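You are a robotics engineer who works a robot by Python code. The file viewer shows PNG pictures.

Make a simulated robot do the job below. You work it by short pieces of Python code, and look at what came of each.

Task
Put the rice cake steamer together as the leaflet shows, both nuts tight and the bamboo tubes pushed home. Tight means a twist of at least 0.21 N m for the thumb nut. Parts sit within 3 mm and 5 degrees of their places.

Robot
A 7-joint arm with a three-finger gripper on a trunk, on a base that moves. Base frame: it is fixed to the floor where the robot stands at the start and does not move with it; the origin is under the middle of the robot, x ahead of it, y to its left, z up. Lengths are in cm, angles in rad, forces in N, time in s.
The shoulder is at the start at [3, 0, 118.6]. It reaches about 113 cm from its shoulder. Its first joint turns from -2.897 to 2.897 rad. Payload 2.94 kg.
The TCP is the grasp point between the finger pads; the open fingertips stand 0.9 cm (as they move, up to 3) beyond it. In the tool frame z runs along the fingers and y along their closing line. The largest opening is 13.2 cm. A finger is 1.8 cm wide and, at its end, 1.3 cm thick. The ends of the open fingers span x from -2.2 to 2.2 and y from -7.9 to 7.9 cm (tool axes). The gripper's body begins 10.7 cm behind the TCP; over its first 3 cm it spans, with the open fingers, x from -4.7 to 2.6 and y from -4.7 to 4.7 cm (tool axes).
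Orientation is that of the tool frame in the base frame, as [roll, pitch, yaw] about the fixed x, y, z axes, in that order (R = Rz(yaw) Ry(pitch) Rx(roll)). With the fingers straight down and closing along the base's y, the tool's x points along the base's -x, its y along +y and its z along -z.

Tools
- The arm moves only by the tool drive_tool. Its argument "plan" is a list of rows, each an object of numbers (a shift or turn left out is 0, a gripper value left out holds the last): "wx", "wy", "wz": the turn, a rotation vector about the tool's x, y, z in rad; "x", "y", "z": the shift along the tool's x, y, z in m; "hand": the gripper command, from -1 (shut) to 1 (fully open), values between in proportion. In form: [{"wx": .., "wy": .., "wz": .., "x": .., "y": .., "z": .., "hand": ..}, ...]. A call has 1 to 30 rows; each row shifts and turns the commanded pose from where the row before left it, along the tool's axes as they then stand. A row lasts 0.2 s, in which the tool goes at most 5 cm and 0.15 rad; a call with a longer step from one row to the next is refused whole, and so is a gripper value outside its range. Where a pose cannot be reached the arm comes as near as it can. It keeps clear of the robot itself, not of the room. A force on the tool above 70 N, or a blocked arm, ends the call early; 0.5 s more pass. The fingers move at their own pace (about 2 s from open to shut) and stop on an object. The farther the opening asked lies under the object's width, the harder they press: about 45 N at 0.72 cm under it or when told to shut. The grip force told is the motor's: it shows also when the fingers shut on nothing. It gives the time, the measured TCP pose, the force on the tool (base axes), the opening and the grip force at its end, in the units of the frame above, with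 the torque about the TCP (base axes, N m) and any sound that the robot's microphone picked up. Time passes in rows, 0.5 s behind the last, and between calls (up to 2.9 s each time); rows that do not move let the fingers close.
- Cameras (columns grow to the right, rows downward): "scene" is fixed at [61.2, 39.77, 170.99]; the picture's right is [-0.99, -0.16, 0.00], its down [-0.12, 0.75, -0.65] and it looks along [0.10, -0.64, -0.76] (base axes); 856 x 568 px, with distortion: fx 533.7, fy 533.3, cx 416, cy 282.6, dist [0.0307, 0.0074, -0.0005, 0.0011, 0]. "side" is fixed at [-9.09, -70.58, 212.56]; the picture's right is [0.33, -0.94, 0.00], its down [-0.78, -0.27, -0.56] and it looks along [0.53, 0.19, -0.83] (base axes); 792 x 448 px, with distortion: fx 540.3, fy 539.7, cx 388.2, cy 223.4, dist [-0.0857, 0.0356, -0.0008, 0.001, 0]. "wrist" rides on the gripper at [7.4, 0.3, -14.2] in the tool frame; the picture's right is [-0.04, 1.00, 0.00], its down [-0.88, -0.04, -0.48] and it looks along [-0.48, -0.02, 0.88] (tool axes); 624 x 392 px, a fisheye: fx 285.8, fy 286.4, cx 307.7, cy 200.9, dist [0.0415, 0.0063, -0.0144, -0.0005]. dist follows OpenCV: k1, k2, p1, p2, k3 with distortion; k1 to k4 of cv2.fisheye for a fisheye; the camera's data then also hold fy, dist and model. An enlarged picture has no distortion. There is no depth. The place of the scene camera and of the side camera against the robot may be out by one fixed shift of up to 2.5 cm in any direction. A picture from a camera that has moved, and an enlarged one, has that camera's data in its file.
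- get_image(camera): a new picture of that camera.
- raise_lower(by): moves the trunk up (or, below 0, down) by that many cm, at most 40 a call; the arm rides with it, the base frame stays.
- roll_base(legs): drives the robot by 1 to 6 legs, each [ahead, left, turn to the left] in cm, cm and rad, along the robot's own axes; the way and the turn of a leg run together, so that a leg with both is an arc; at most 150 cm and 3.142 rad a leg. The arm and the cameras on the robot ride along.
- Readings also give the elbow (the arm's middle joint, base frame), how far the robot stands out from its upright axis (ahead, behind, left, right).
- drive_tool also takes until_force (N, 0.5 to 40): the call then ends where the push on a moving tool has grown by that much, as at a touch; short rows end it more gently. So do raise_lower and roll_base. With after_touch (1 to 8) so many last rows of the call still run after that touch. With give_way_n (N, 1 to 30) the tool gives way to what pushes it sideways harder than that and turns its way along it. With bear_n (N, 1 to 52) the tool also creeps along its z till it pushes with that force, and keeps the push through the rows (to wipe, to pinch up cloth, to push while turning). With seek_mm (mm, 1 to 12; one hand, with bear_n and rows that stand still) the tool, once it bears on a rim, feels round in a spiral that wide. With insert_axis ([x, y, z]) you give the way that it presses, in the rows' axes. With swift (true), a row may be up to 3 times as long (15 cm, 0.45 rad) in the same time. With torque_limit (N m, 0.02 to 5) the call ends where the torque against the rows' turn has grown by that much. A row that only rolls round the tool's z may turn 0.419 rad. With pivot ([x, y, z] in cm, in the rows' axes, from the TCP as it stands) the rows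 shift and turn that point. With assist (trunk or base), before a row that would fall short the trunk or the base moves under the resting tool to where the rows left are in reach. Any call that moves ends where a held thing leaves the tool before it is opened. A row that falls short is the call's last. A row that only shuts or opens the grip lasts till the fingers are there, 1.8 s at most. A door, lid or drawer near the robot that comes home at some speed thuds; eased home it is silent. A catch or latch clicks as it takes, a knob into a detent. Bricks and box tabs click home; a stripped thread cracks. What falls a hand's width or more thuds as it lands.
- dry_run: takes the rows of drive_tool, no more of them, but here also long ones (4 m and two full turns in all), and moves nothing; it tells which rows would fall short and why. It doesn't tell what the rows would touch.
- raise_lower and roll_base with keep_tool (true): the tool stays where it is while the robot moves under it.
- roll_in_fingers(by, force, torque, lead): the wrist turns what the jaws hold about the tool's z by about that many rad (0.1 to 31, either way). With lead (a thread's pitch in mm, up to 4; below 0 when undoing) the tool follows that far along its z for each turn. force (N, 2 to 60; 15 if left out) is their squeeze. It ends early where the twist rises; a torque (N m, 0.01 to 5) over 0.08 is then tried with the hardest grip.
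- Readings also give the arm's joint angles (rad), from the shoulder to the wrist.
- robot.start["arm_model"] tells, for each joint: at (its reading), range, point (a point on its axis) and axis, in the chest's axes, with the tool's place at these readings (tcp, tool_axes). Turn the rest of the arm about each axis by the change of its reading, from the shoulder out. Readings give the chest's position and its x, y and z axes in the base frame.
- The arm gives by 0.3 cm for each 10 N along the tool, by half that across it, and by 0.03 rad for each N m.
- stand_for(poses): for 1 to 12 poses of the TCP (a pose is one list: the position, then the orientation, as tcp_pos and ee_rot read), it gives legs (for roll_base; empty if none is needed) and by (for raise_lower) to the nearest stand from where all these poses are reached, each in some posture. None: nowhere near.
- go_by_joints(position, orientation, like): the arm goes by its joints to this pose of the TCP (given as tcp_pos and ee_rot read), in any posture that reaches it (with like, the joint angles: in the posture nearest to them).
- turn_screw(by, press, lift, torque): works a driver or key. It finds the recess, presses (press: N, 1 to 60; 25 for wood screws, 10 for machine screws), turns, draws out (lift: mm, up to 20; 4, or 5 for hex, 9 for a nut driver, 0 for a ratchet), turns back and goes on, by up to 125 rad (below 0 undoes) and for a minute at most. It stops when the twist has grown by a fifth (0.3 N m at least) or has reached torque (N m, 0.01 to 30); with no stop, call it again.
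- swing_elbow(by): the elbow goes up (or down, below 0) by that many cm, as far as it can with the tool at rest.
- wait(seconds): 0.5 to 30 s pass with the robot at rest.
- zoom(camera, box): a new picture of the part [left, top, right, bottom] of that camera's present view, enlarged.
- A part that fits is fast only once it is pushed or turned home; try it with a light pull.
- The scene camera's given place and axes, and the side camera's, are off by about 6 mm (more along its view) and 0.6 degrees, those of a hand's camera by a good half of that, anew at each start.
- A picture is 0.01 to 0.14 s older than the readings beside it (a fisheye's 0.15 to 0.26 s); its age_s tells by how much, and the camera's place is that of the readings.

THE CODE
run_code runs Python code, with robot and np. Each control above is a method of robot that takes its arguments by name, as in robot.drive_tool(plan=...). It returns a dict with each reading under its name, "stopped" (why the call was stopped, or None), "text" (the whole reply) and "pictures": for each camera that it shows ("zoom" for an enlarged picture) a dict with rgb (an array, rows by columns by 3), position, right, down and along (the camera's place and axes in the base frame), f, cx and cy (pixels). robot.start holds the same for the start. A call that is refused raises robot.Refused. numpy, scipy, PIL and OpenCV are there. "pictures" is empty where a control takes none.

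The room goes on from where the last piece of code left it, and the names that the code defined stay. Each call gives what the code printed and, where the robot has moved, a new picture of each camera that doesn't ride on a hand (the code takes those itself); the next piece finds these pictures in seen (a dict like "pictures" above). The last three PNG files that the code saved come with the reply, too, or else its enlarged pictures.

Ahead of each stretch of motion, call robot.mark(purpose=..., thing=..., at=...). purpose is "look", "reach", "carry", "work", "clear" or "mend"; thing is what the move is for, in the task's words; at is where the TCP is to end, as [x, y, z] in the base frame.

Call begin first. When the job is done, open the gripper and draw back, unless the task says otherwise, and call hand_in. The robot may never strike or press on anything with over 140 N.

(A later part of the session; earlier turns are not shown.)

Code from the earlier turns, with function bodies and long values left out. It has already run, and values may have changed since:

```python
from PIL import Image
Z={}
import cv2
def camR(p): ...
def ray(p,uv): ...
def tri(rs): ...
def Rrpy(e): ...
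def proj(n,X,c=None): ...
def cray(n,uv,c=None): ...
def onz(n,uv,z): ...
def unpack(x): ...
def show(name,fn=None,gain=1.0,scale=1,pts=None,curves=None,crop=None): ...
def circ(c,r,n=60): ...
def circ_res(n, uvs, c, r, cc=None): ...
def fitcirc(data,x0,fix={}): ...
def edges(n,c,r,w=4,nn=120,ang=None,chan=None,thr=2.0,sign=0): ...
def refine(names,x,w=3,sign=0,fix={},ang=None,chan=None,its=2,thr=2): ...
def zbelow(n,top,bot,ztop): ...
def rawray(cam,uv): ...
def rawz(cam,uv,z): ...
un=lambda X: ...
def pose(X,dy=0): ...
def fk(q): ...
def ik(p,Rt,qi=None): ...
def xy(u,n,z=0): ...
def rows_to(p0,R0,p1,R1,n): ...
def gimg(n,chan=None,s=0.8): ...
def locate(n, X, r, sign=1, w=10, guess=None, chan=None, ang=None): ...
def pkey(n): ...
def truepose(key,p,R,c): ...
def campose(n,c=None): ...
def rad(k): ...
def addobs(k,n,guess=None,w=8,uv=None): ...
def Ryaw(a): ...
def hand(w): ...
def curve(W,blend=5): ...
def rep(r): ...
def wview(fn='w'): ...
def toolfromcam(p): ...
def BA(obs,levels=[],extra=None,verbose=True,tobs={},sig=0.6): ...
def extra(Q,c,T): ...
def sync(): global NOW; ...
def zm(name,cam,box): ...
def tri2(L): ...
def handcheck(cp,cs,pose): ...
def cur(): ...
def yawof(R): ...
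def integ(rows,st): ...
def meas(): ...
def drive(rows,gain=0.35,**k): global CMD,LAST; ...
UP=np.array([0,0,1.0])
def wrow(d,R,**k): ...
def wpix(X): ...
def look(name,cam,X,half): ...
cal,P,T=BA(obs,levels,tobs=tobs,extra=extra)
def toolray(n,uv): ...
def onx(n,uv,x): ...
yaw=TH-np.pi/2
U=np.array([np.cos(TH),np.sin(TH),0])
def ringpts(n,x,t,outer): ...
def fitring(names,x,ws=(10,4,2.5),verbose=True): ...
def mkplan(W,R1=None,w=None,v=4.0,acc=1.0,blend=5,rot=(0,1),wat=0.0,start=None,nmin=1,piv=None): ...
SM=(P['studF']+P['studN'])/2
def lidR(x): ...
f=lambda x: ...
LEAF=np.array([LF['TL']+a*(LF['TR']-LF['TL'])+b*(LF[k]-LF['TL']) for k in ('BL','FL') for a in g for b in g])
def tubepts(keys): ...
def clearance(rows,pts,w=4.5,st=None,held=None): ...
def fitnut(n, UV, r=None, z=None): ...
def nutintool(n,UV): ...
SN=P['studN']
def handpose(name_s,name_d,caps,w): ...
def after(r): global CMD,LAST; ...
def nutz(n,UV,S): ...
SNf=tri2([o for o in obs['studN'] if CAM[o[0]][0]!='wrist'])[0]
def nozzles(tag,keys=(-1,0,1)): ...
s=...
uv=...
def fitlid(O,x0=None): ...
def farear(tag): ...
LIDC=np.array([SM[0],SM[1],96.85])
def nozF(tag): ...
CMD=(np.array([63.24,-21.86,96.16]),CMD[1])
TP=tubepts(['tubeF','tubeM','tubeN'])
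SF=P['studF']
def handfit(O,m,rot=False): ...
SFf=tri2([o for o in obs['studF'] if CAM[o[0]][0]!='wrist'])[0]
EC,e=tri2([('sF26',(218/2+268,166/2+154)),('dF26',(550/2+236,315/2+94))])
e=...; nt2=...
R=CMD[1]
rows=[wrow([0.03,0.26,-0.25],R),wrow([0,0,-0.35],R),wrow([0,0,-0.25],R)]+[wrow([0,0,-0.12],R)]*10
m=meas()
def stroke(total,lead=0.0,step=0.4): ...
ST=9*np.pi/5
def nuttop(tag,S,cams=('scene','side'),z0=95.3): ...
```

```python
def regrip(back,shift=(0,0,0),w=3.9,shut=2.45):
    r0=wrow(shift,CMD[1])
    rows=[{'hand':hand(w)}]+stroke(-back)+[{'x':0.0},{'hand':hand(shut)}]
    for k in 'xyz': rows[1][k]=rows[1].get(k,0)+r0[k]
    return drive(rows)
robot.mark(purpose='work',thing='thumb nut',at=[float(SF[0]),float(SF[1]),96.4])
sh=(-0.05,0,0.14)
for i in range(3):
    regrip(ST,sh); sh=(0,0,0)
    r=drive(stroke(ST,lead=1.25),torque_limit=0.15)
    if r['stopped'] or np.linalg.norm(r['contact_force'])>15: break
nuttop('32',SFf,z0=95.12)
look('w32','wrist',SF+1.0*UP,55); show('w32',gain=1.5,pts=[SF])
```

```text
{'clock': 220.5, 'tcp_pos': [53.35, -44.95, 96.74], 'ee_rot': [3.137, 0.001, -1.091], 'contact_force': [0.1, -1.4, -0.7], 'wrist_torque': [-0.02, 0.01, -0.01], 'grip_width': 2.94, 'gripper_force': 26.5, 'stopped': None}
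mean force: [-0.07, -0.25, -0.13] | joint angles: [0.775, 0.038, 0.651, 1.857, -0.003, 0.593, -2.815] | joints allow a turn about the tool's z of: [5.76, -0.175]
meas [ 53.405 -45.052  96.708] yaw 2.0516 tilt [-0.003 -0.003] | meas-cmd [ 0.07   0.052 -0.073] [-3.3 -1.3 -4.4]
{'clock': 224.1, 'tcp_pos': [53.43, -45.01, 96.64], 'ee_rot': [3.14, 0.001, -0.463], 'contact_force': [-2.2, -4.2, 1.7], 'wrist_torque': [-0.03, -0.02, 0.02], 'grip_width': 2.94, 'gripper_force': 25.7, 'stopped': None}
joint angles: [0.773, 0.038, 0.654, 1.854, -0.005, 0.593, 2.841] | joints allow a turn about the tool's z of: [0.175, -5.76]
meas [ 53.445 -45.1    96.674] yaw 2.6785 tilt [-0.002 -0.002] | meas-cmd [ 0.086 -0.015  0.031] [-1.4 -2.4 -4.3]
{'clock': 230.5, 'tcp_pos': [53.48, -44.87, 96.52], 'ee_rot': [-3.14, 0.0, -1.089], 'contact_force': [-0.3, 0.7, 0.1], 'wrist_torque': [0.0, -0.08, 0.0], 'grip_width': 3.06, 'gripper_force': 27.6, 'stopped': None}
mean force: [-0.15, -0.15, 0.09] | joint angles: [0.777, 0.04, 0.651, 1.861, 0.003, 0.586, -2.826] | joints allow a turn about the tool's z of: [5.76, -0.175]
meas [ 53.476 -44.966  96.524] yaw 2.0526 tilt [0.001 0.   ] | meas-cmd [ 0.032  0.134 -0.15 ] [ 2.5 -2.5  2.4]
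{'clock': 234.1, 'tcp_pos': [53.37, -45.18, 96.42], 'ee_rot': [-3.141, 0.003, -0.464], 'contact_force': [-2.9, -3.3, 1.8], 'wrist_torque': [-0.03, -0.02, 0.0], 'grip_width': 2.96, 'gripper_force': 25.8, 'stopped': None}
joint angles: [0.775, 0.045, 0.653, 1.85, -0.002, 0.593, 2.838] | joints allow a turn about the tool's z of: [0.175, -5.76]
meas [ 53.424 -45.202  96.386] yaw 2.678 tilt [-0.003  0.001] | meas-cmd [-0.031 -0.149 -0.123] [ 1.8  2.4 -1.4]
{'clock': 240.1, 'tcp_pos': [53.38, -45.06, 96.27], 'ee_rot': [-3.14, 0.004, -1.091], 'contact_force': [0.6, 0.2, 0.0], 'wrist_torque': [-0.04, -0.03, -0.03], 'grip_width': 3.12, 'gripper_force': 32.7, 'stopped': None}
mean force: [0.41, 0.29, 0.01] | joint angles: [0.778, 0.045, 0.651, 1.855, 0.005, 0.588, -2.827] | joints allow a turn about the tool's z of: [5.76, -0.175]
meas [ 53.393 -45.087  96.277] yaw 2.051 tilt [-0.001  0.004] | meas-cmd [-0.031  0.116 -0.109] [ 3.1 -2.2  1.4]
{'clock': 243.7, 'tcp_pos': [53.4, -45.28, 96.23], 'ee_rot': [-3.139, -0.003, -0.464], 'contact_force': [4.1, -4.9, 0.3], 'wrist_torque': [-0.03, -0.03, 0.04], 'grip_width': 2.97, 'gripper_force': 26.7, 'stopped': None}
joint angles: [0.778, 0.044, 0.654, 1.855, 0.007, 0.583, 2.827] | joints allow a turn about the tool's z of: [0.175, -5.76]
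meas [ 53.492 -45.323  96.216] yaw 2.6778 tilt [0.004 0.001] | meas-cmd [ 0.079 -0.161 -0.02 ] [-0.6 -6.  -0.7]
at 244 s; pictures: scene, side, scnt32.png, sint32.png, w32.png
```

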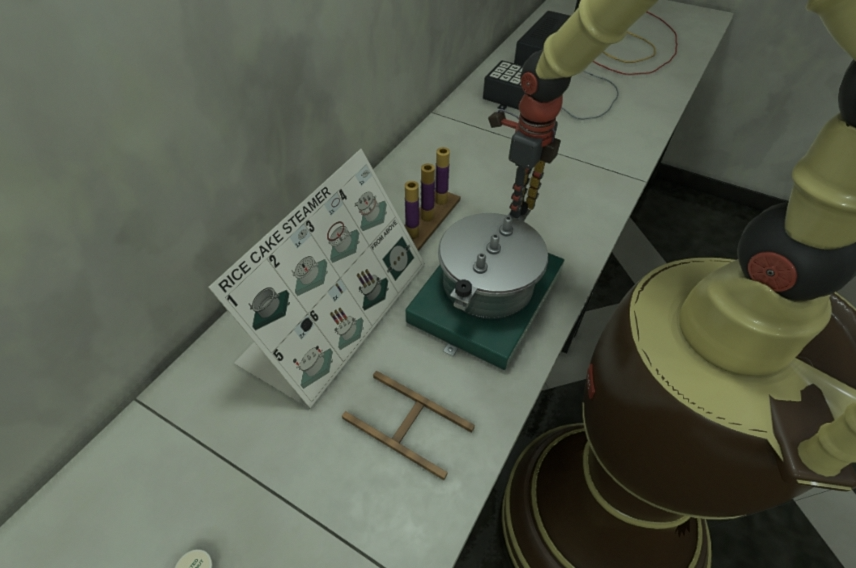

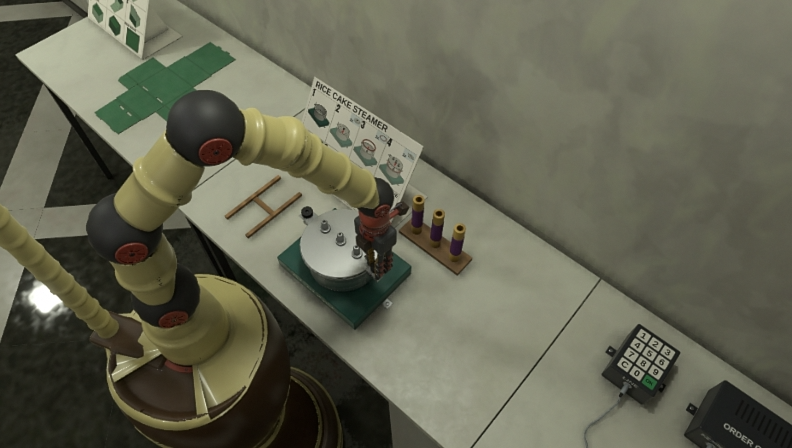

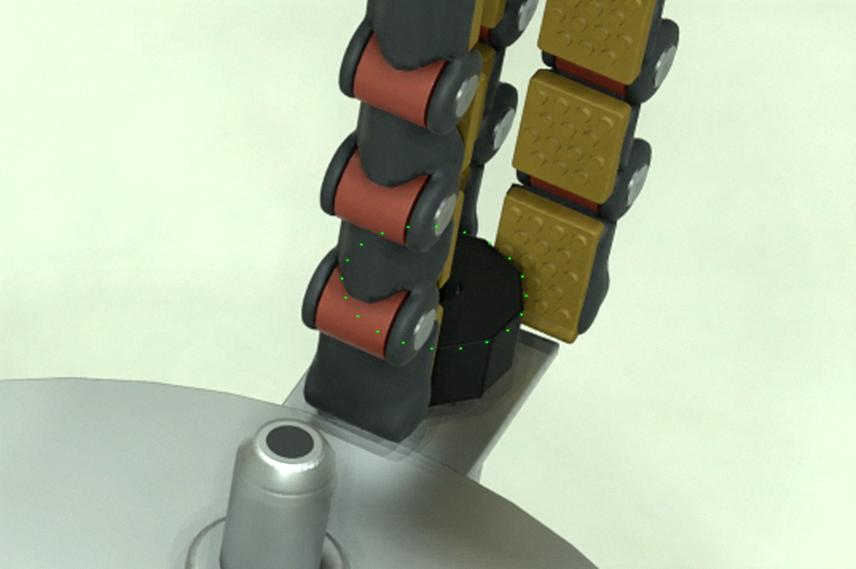

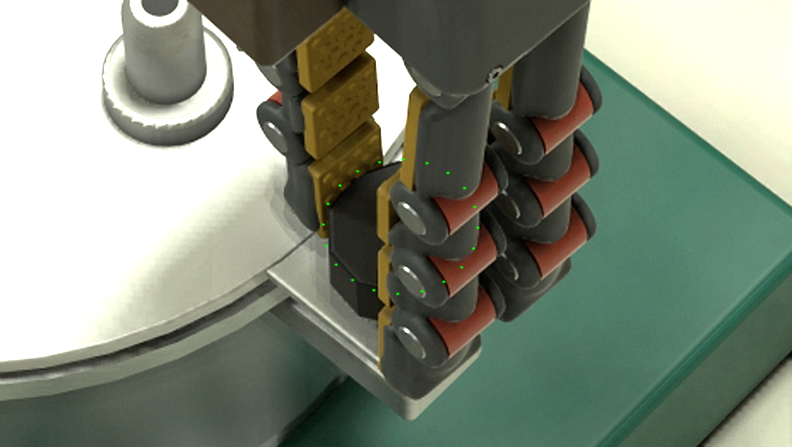

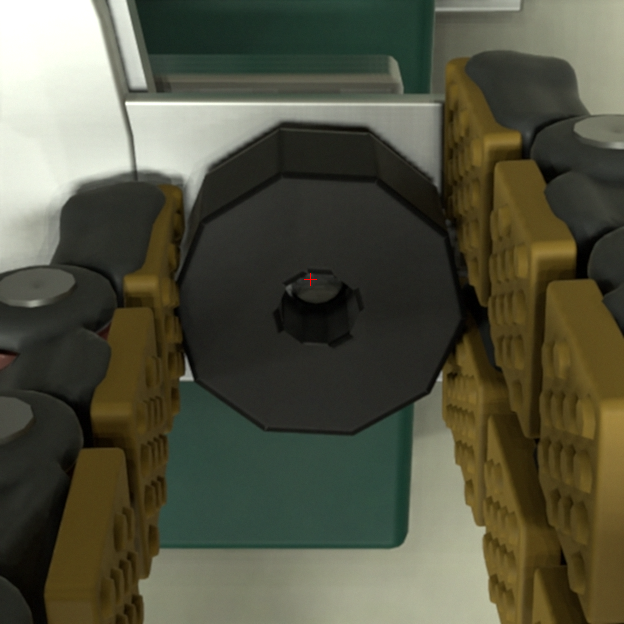

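```python
robot.mark(purpose='work',thing='thumb nut',at=[float(SF[0]),float(SF[1]),96.1])
after(robot.roll_in_fingers(by=14,force=15,torque=0.32,lead=1.25))
nuttop('33',SFf,z0=95.0)
look('s33','scene',SM,85); show('s33',gain=1.6)
look('w33','wrist',SF+0.7*UP,55); show('w33',gain=1.5,pts=[SF])
look('d33','side',SM,62); show('d33',gain=1.3)
```

```text
{'clock': 289.6, 'tcp_pos': [53.37, -45.25, 96.21], 'ee_rot': [-3.134, -0.011, 2.283], 'contact_force': [0.0, 0.2, -0.6], 'wrist_torque': [0.03, 0.0, 0.02], 'grip_width': 4.48, 'gripper_force': 0.1, 'stopped': 'the twist at the wrist rose to the torque asked for'}
mean force: [0.33, -0.02, -0.41] | joint angles: [0.773, 0.054, 0.653, 1.845, -0.009, 0.599, 0.099] | fingers rolled: 4.451 | strokes: 6
meas [ 53.385 -45.189  96.149] yaw -0.8589 tilt [-0.012  0.004]
at 290 s; pictures: scene, side, s33.png, w33.png, d33.png
```

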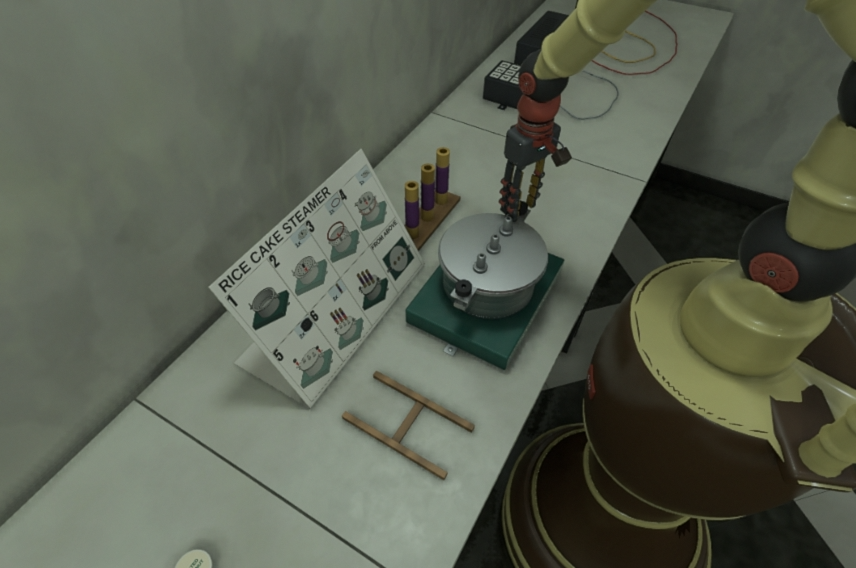

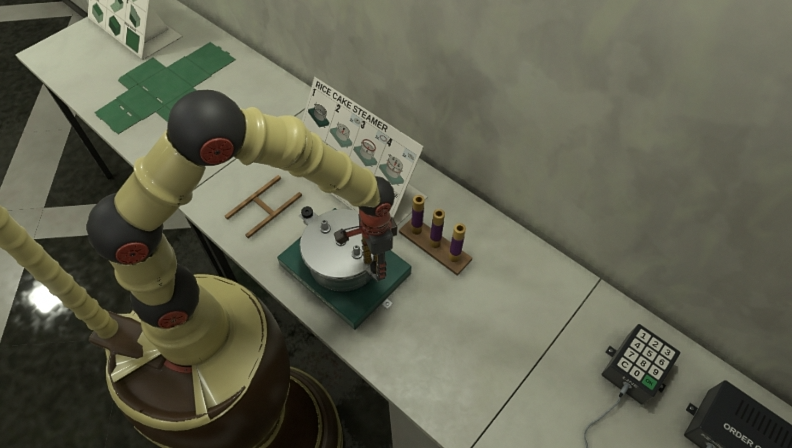

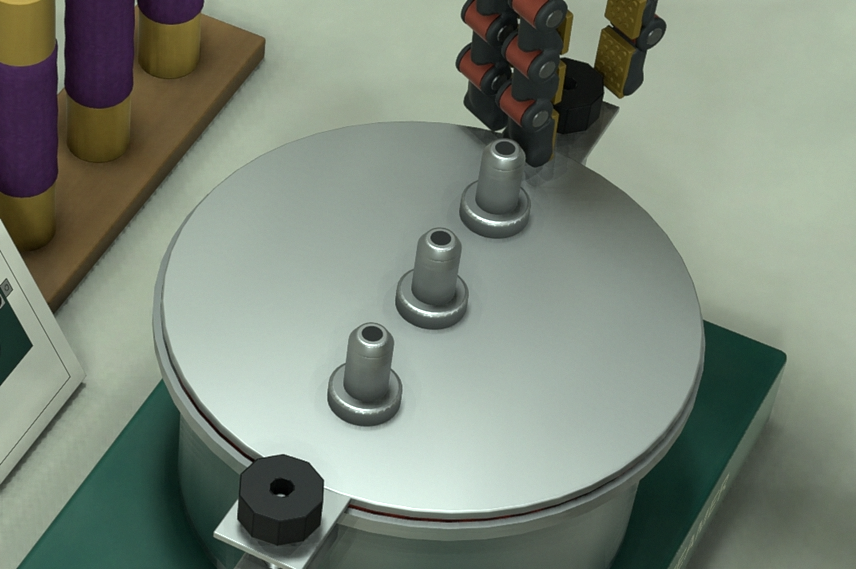

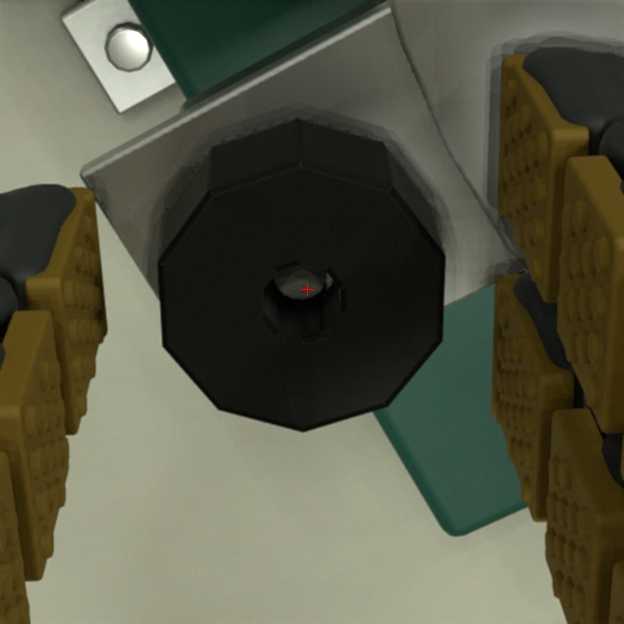

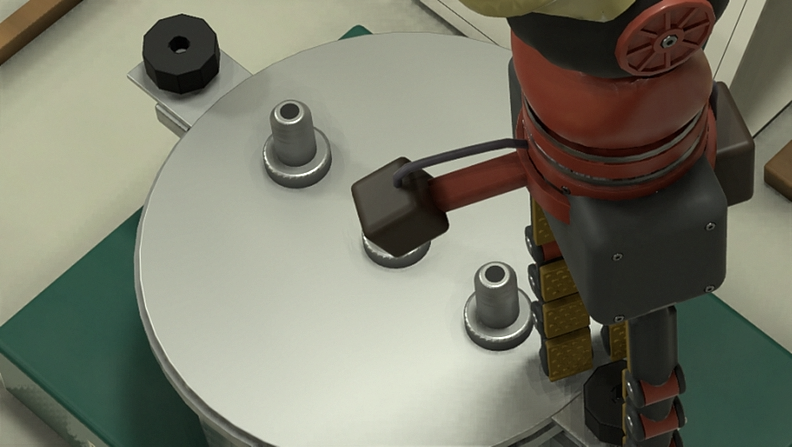

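```python
look('d33N','side',[SNf[0],SNf[1],95.05],33); look('s33N','scene',[SNf[0],SNf[1],95.05],36)
xN=nutz('d33',[(183,14),(205,19),(218,36),(216,54),(201,67),(178,71),(156,64),(143,49),(145,30),(161,17)],SNf); print(xN)
a=xN[3]+np.pi/10-np.pi/2; ys=a+np.pi/5*np.arange(-5,8); yN=ys[np.argmin(np.abs(ys-0.0))]; print(ys,yN)
CMD=(np.array([53.42,-45.17,96.16]),Ryaw(-0.859))
p0=CMD[0]; tN=np.array([SNf[0]+0.03,SNf[1]+0.06,96.3])
rows=mkplan([[p0[0],p0[1],101.3],[tN[0],tN[1],101.3],[tN[0],tN[1],98.3]],Ryaw(yN),v=4.0,acc=1.0,blend=[3,3],rot=(0.15,0.85))
NZ=np.array([LIDC+j*5.8*U+[0.8*np.cos(t),0.8*np.sin(t),-h] for j in (-1,0,1) for t in np.arange(0,6.28,.6) for h in (0,1,2,3)])
print(len(rows),[un(p).round(1).tolist() for p in mkplan.last],clearance(rows,NZ))
robot.mark(purpose='reach',thing='thumb nut',at=tN.round(2).tolist())
drive(rows)
look('w34','wrist',SN+0.7*UP,55); show('w34',gain=1.6,pts=[SN+0.75*UP])
look('d34F','side',[SFf[0],SFf[1],95.05],33); look('s34F','scene',[SFf[0],SFf[1],95.05],36)
ims=[]
for n in ('s33N','d33N','s34F','d34F'):
    im=np.clip(Z[n]['rgb']*2.6,0,255).astype(np.uint8); h,w_=im.shape[:2]; ims.append(cv2.resize(im[h//2-100:h//2+140,w_//2-140:w_//2+140],None,fx=2,fy=2,interpolation=cv2.INTER_CUBIC))
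Image.fromarray(np.vstack([np.hstack(ims[:2]),np.hstack(ims[2:])])).save('m3.png')
```

```text
[ 63.173 -22.     95.216   0.312]
[-4.087 -3.458 -2.83  -2.202 -1.573 -0.945 -0.317  0.312  0.94   1.568  2.197  2.825  3.453] 0.3116284599925059
19 [[-21.4, 66.6, 96.5], [-21.4, 66.6, 97.3], [-21.3, 66.6, 98.6], [-20.8, 66.6, 100.3], [-19.0, 66.6, 101.3], [-17.0, 66.6, 101.3], [-14.9, 66.7, 101.3], [-12.9, 66.7, 101.3], [-10.8, 66.7, 101.3], [-8.8, 66.7, 101.3], [-6.7, 66.7, 101.3], [-4.7, 66.7, 101.3], [-2.6, 66.7, 101.3], [-0.6, 66.7, 101.3], [1.5, 66.8, 101.3], [3.1, 66.8, 100.6], [3.8, 66.8, 99.4], [3.9, 66.8, 98.6], [3.9, 66.8, 98.3]] (0.6, 3, 0)
{'clock': 294.3, 'tcp_pos': [63.29, -21.84, 98.32], 'ee_rot': [3.138, -0.009, -2.834], 'contact_force': [0.0, -0.4, -0.2], 'wrist_torque': [-0.02, 0.03, -0.04], 'grip_width': 4.48, 'gripper_force': 0.0, 'stopped': None}
joint angles: [0.201, -0.019, 0.642, 1.908, -0.002, 0.618, -0.499] | joints allow a turn about the tool's z of: [3.491, -2.443]
meas [ 63.33  -21.845  98.277] yaw 0.307 tilt [-0.01   0.001] | meas-cmd [ 0.139  0.078 -0.023] [ 0.7  9.6 -4.7]
at 294 s; pictures: scene, side, w34.png, m3.png
```

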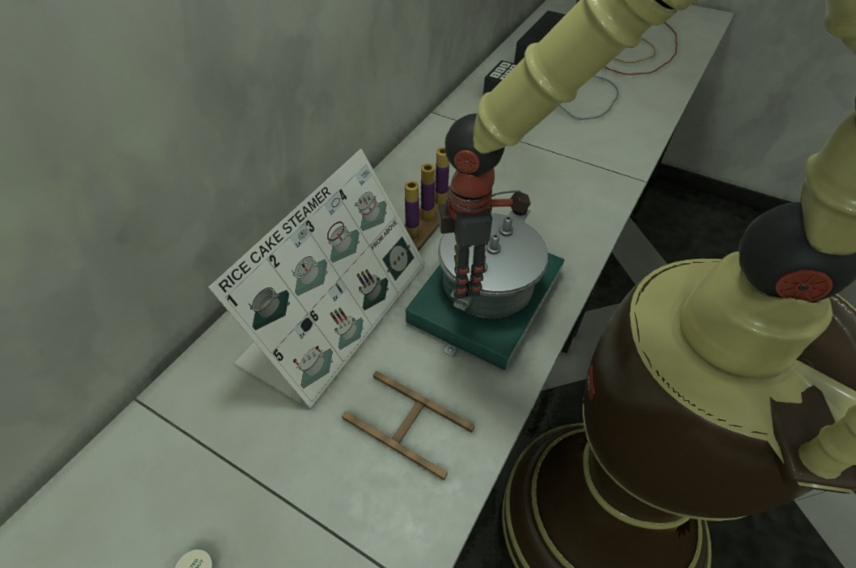

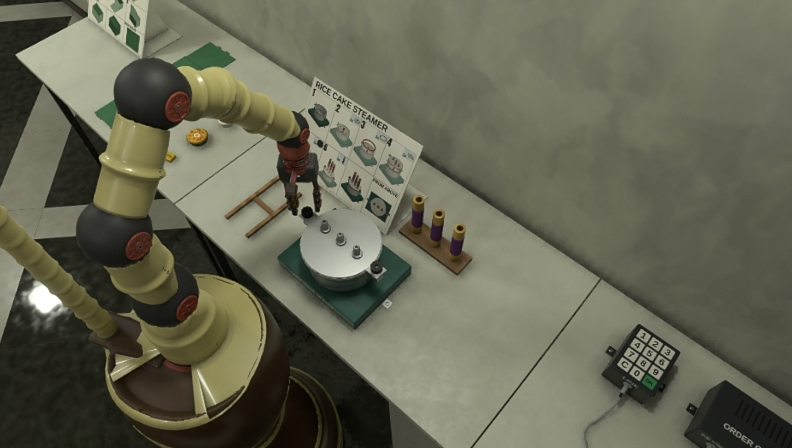

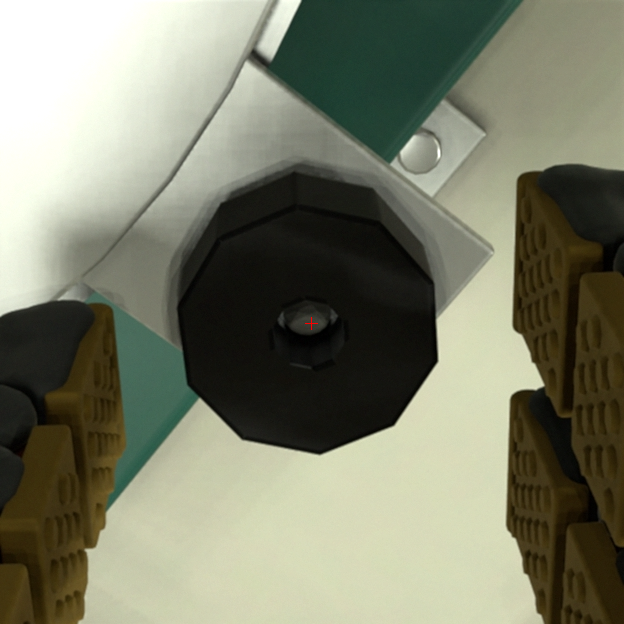

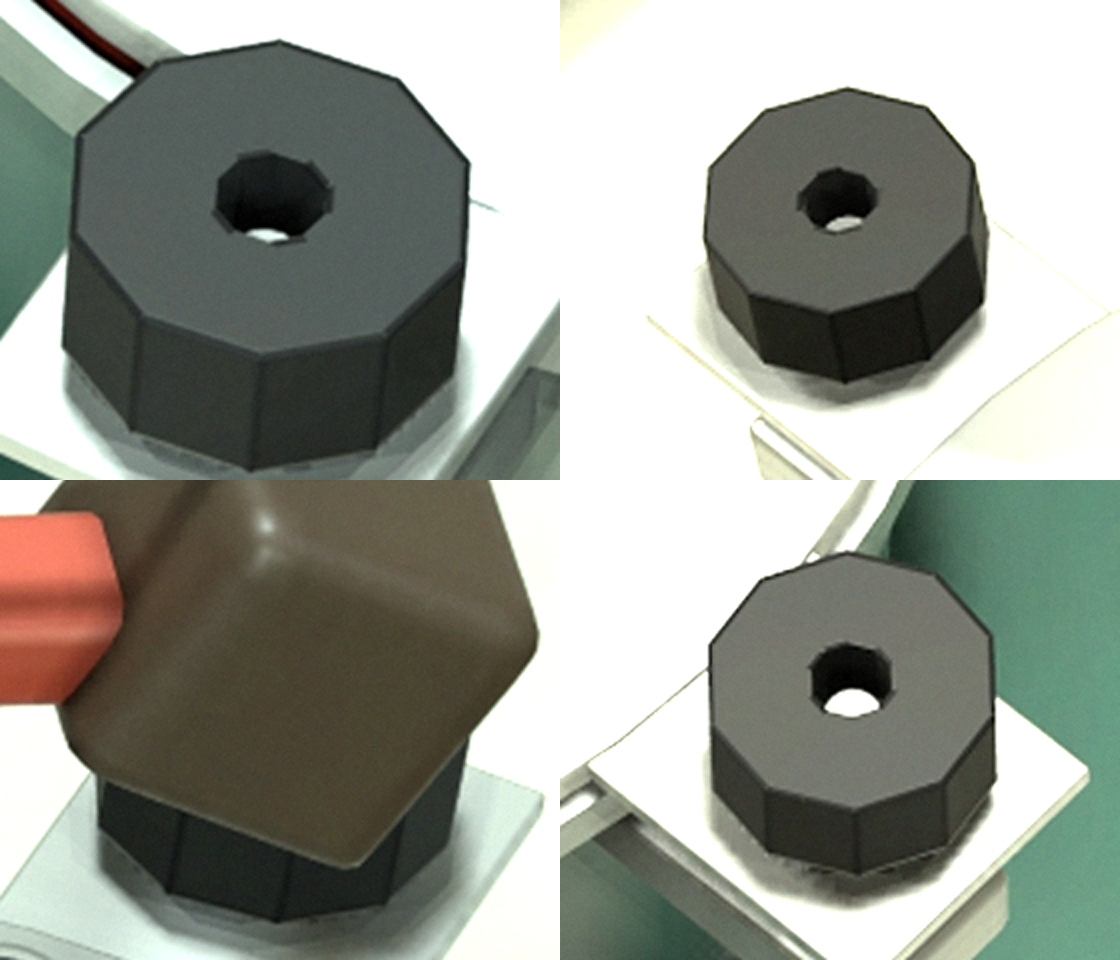

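```python
cv=lambda L,ox,oy: [((a-ox+0.5)/2-0.5+256,(b-oy+0.5)/2-0.5+124) for a,b in L]
sN=onz('d20',(412,301),94.3); sF=onz('dF26',(391,223),94.3)
print(nutz('d33N',cv([(848,88),(929,107),(975,163),(967,233),(915,289),(832,312),(750,294),(705,239),(709,168),(764,111)],560,0),sN))
print(nutz('d34F',cv([(848,551),(936,573),(992,635),(993,715),(945,783),(857,808),(767,786),(711,724),(709,643),(761,577)],560,480),sF))
UV=[(298,207),(380,224),(434,285),(438,362),(396,426),(320,454),(242,439),(188,384),(179,307),(218,238)]
x,e=fitnut('w34',UV,r=1.6,z=95.05); rel=x[:3]-NOW[0]; print(x,e,rel)
x1,e=fitnut('w34',UV,z=95.05); print(x1,x1[:2]-NOW[0][:2])
tgt=CMD[0]+np.array([rel[0],rel[1],0]); tgt[2]=CMD[0][2]+(96.3-meas()[0][2]); print(tgt)
rows=mkplan([tgt],Ryaw(yN),v=1.0,acc=0.5,w=3.9)
robot.mark(purpose='reach',thing='thumb nut',at=tgt.round(2).tolist())
drive(rows)
robot.mark(purpose='work',thing='thumb nut',at=tgt.round(2).tolist())
after(robot.roll_in_fingers(by=6,force=15,torque=0.32,lead=1.25))
look('w35','wrist',SN+0.7*UP,55); show('w35',gain=1.6,pts=[SN+0.75*UP])
look('d35','side',SM,62); show('d35',gain=1.3)
look('s35','scene',SM,85); show('s35',gain=1.6)
```

```text
[ 63.174 -21.963  95.019  -0.265]
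[ 53.515 -45.236  95.037  -0.253]
[ 63.334 -21.927  94.936  -0.27 ] 2.0974323018508017 [-0.037 -0.077 -3.298]
[ 63.291 -21.942   1.59   -0.27 ] [-0.08  -0.091]
[ 63.204 -21.972  96.315]
{'clock': 295.4, 'tcp_pos': [63.35, -21.9, 96.41], 'ee_rot': [3.138, -0.012, -2.826], 'contact_force': [-0.3, -0.4, -0.9], 'wrist_torque': [-0.01, 0.01, -0.01], 'grip_width': 3.88, 'gripper_force': 0.2, 'stopped': None}
joint angles: [0.201, 0.01, 0.663, 1.897, -0.003, 0.579, -0.508] | joints allow a turn about the tool's z of: [3.491, -2.443]
meas [ 63.38  -21.918  96.327] yaw 0.3159 tilt [-0.013 -0.   ] | meas-cmd [0.176 0.054 0.012] [-0.  13.2  4.3]
{'clock': 312.6, 'tcp_pos': [63.02, -21.77, 96.16], 'ee_rot': [-3.141, -0.013, -3.039], 'contact_force': [-0.3, -0.3, -0.1], 'wrist_torque': [-0.02, 0.0, 0.01], 'grip_width': 4.56, 'gripper_force': 0.0, 'stopped': 'the twist at the wrist rose to the torque asked for'}
mean force: [-0.23, 0.0, 0.15] | joint angles: [0.199, 0.005, 0.667, 1.908, -0.01, 0.571, -0.288] | fingers rolled: 1.03 | strokes: 2
meas [ 62.969 -21.827  96.143] yaw 0.1035 tilt [-0.014 -0.002]
at 313 s; pictures: scene, side, w35.png, d35.png, s35.png
```

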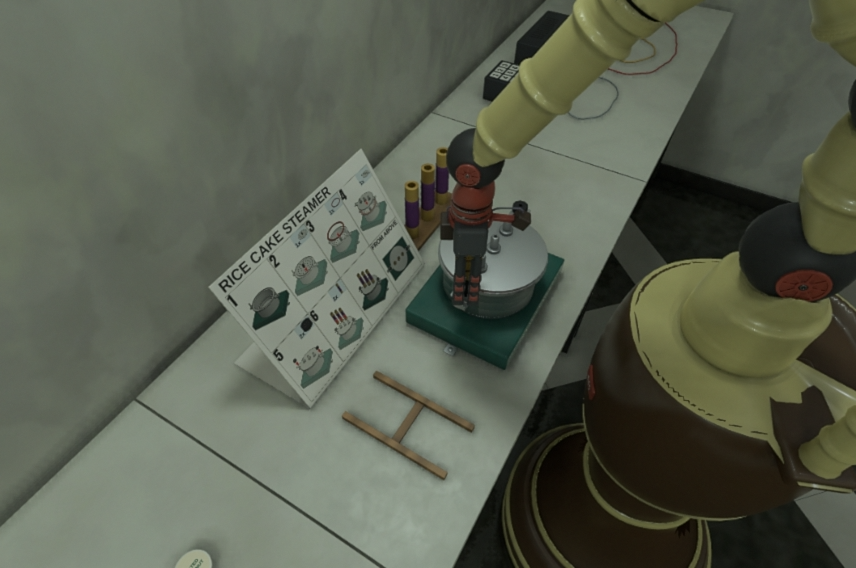

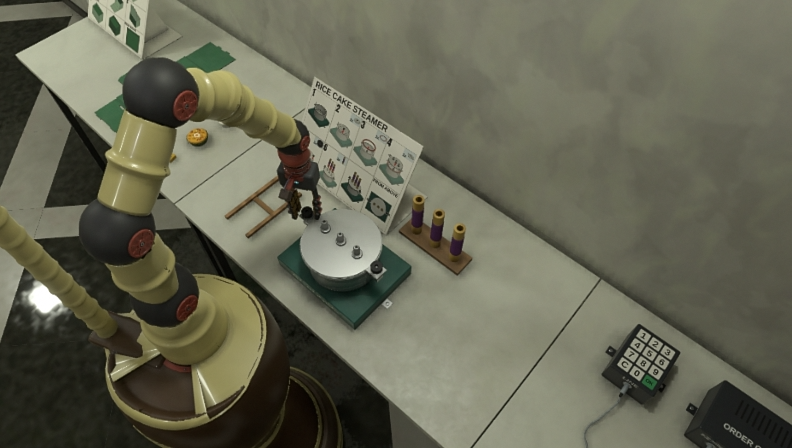

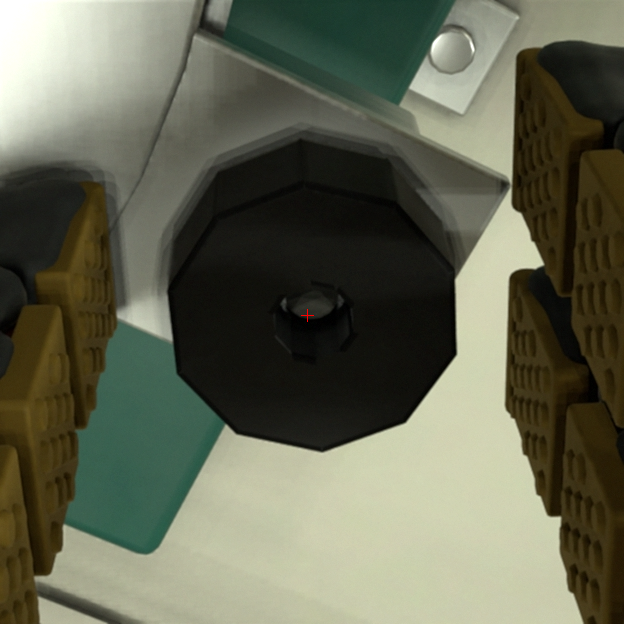

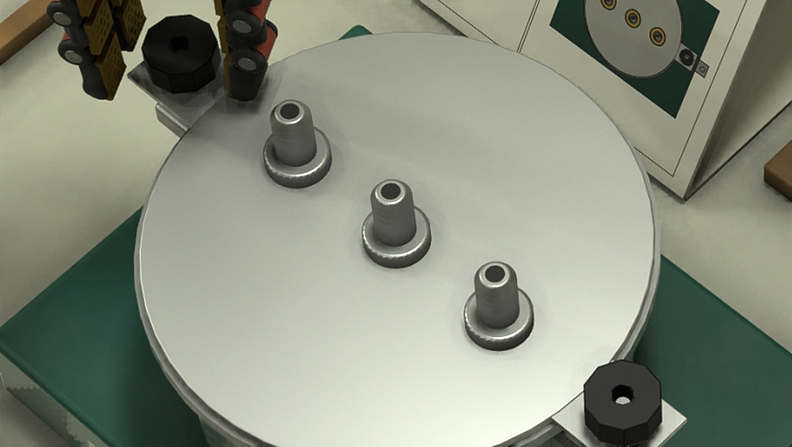

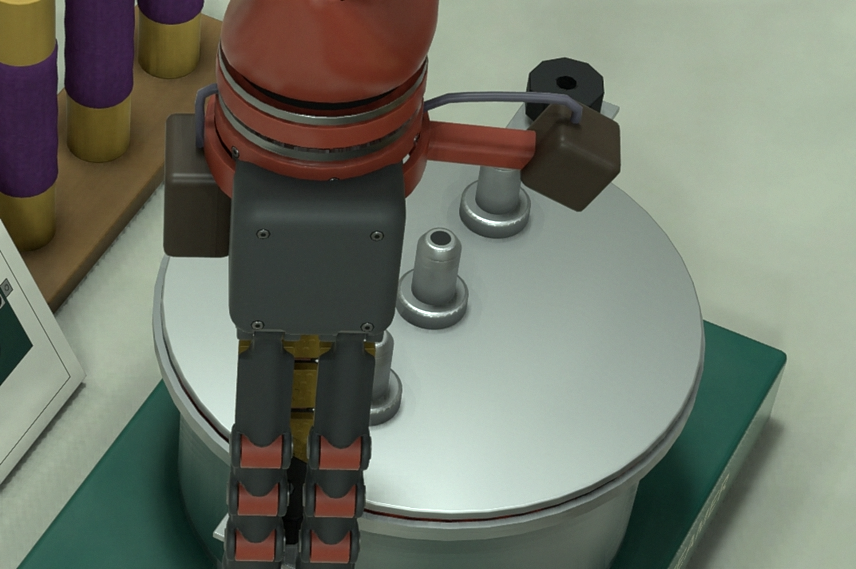

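```python
yT=yaw+np.pi/2
CMD=(np.array([63.03,-21.85,96.15]),CMD[1])
TF=P['tubeF']; p0=CMD[0]
NZ=np.array([LIDC+j*5.8*U+[0.8*np.cos(t),0.8*np.sin(t),-h] for j in (-1,0,1) for t in np.arange(0,6.28,.6) for h in (0,1,2,3)])
rows=mkplan([[p0[0],p0[1],102.5],[TF[0],TF[1],102.5],[TF[0],TF[1],99.3]],Ryaw(yT),w=4.8,wat=0.15,v=4.2,acc=1.0,blend=[2.5,3],rot=(0.12,0.85))
print(len(rows),[un(p).round(1).tolist() for p in mkplan.last]); cs=[clearance(rows,X) for X in (LEAF,TP,NZ)]; print(cs)
assert cs[0][0]>3 and cs[1][0]>1.8 and cs[2][0]>0.9
robot.mark(purpose='reach',thing='bamboo tube',at=[float(TF[0]),float(TF[1]),89.2])
drive(rows)
NOZ=nozzles('36')
look('w36','wrist',TF,60); show('w36',gain=1.3,pts=[TF])
uv,s=locate('w36',TF,0.9,1,30); print(uv,s,onz('w36',uv,TF[2])-TF,onz('w36',uv,TF[2])-NOW[0])
look('s36','scene',SM,85); show('s36',gain=1.6)
look('w36b','wrist',P['tubeM']-5*UP,130); show('w36b',gain=1.3)
```

```text
17 [[3.9, 66.6, 96.7], [3.9, 66.6, 98.1], [3.9, 66.6, 100.4], [2.2, 67.7, 102.5], [-0.9, 69.9, 102.5], [-3.9, 72.0, 102.5], [-7.0, 74.1, 102.5], [-10.0, 76.2, 102.5], [-13.1, 78.3, 102.5], [-16.2, 80.4, 102.5], [-19.2, 82.5, 102.5], [-22.3, 84.6, 102.5], [-25.4, 86.7, 102.5], [-28.0, 88.5, 102.4], [-29.5, 89.5, 101.2], [-29.8, 89.7, 99.8], [-29.8, 89.7, 99.3]]
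[(9.9, 9, 0), (2.0, 16, 0), (0.9, 0, 0)]
Traceback (most recent call last):
  File "code80", line 8, in <module>
    assert cs[0][0]>3 and cs[1][0]>1.8 and cs[2][0]>0.9
           ^^^^^^^^^^^^^^^^^^^^^^^^^^^^^^^^^^^^^^^^^^^^
AssertionError
at 313 s; pictures: none, as the robot has not moved
```

```python
robot.mark(purpose='reach',thing='bamboo tube',at=[float(TF[0]),float(TF[1]),89.2])
drive(rows)
NOZ=nozzles('36')
look('w36','wrist',TF,60); show('w36',gain=1.3,pts=[TF])
uv,s=locate('w36',TF,0.9,1,30); print(uv,s,onz('w36',uv,TF[2])-TF,onz('w36',uv,TF[2])-NOW[0])
look('s36','scene',SM,85); show('s36',gain=1.6)
look('w36b','wrist',P['tubeM']-5*UP,130); show('w36b',gain=1.3)
```

```text
{'clock': 317.1, 'tcp_pos': [71.51, -61.8, 99.52], 'ee_rot': [-3.14, -0.002, -1.965], 'contact_force': [0.1, 0.2, -0.9], 'wrist_torque': [-0.03, -0.04, 0.0], 'grip_width': 4.82, 'gripper_force': 0.0, 'stopped': None}
joint angles: [0.77, 0.571, 0.4, 1.203, 0.0, 0.963, -1.939] | joints allow a turn about the tool's z of: [4.887, -1.047]
meas [ 71.563 -61.89   99.457] yaw 1.1766 tilt [ 0.    -0.002] | meas-cmd [-0.011 -0.105  0.157] [-2.3 -0.2 -2.5]
-1 [ 56.019 -38.989  96.847] [-5.877 -0.083 -0.003] [0. 0.]
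0 [ 58.253 -33.643  96.851] [-0.084 -0.059  0.001] [0. 0.]
1 [ 60.491 -28.307  96.849] [ 5.703 -0.028 -0.001] [0.01 0.01]
[309.009 329.766] 2.0735917614662394 [0.071 0.115 0.   ] [ 0.029  0.31  -4.684]
at 317 s; pictures: scene, side, w36.png, s36.png, w36b.png
```

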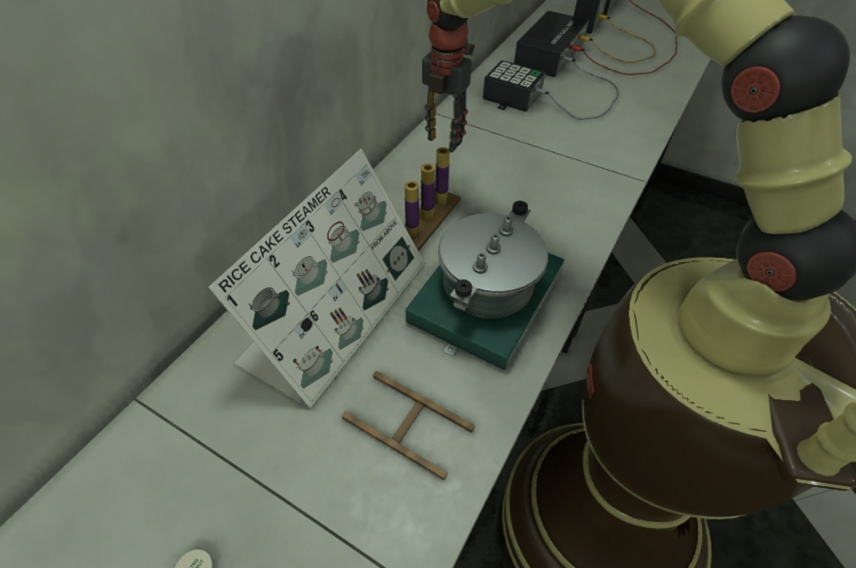

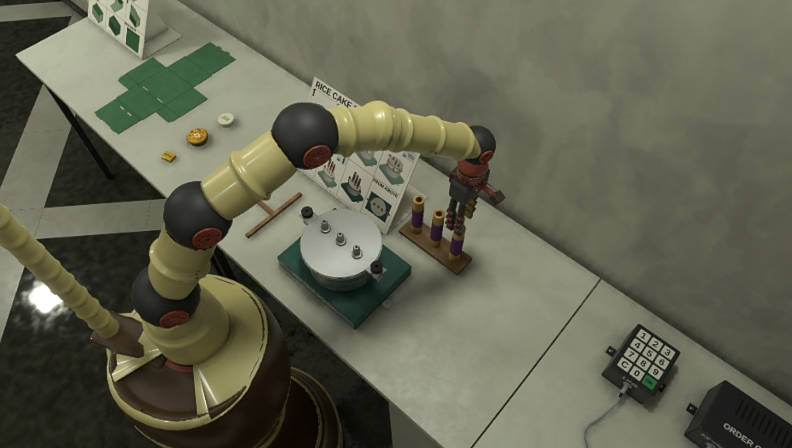

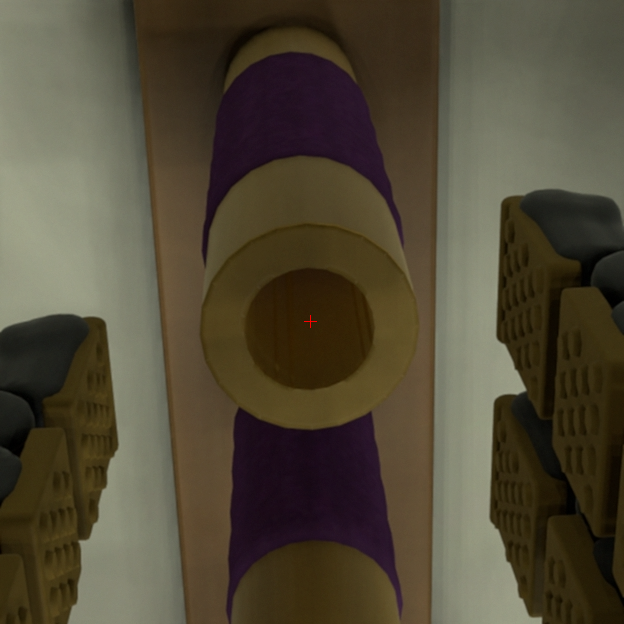

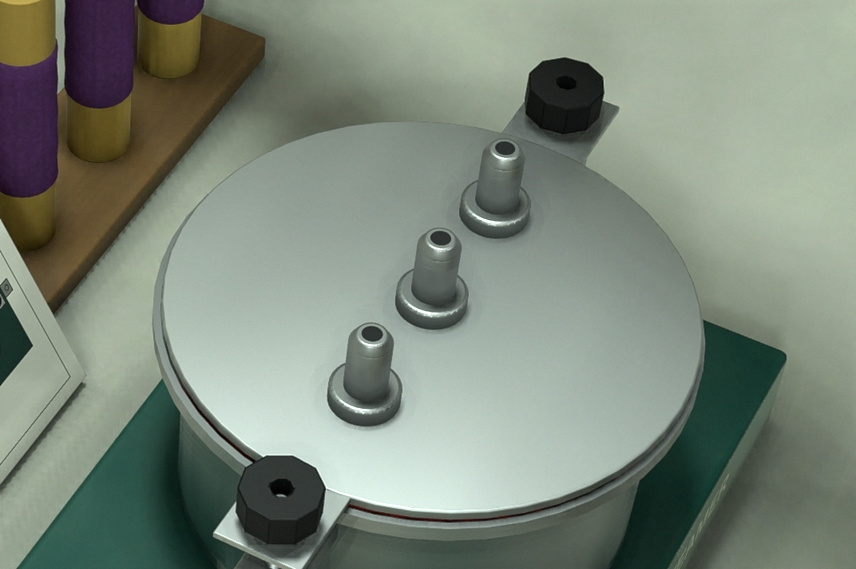

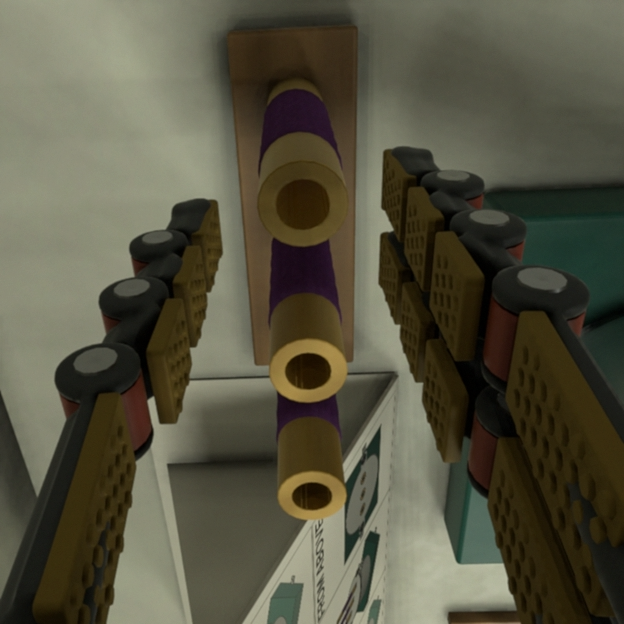

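```python
rel=onz('w36',uv,TF[2])-NOW[0]
tgt=CMD[0]+np.array([rel[0],rel[1]-0.04,0]); tgt[2]=89.15
rows=mkplan([[tgt[0],tgt[1],96.5],tgt],Ryaw(yT),v=2.6,acc=0.8,blend=1.5); print(len(rows),tgt)
robot.mark(purpose='reach',thing='bamboo tube',at=tgt.round(2).tolist())
drive(rows+[{'x':0.0},{'hand':-1.0}])
look('w37','wrist',NOW[0],130); show('w37',gain=1.4)
look('s37','scene',NOW[0]-1*UP,75); show('s37',gain=1.6)
look('d37','side',NOW[0]-1*UP,55); show('d37',gain=1.4)
```

```text
7 [ 71.6   -61.552  89.15 ]
{'clock': 319.8, 'tcp_pos': [71.41, -61.73, 89.19], 'ee_rot': [3.14, 0.002, -1.967], 'contact_force': [0.3, 0.0, 0.3], 'wrist_torque': [0.02, -0.03, 0.04], 'grip_width': 2.93, 'gripper_force': 41.3, 'stopped': None}
mean force: [0.03, 0.06, 0.2] | joint angles: [0.768, 0.682, 0.459, 1.178, 0.002, 0.819, -1.939] | joints allow a turn about the tool's z of: [4.887, -1.047]
meas [ 71.444 -61.759  89.156] yaw 1.1756 tilt [-0.003  0.001] | meas-cmd [-0.155 -0.208  0.006] [ 1.   2.6 -3.5]
at 320 s; pictures: scene, side, w37.png, s37.png, d37.png
```

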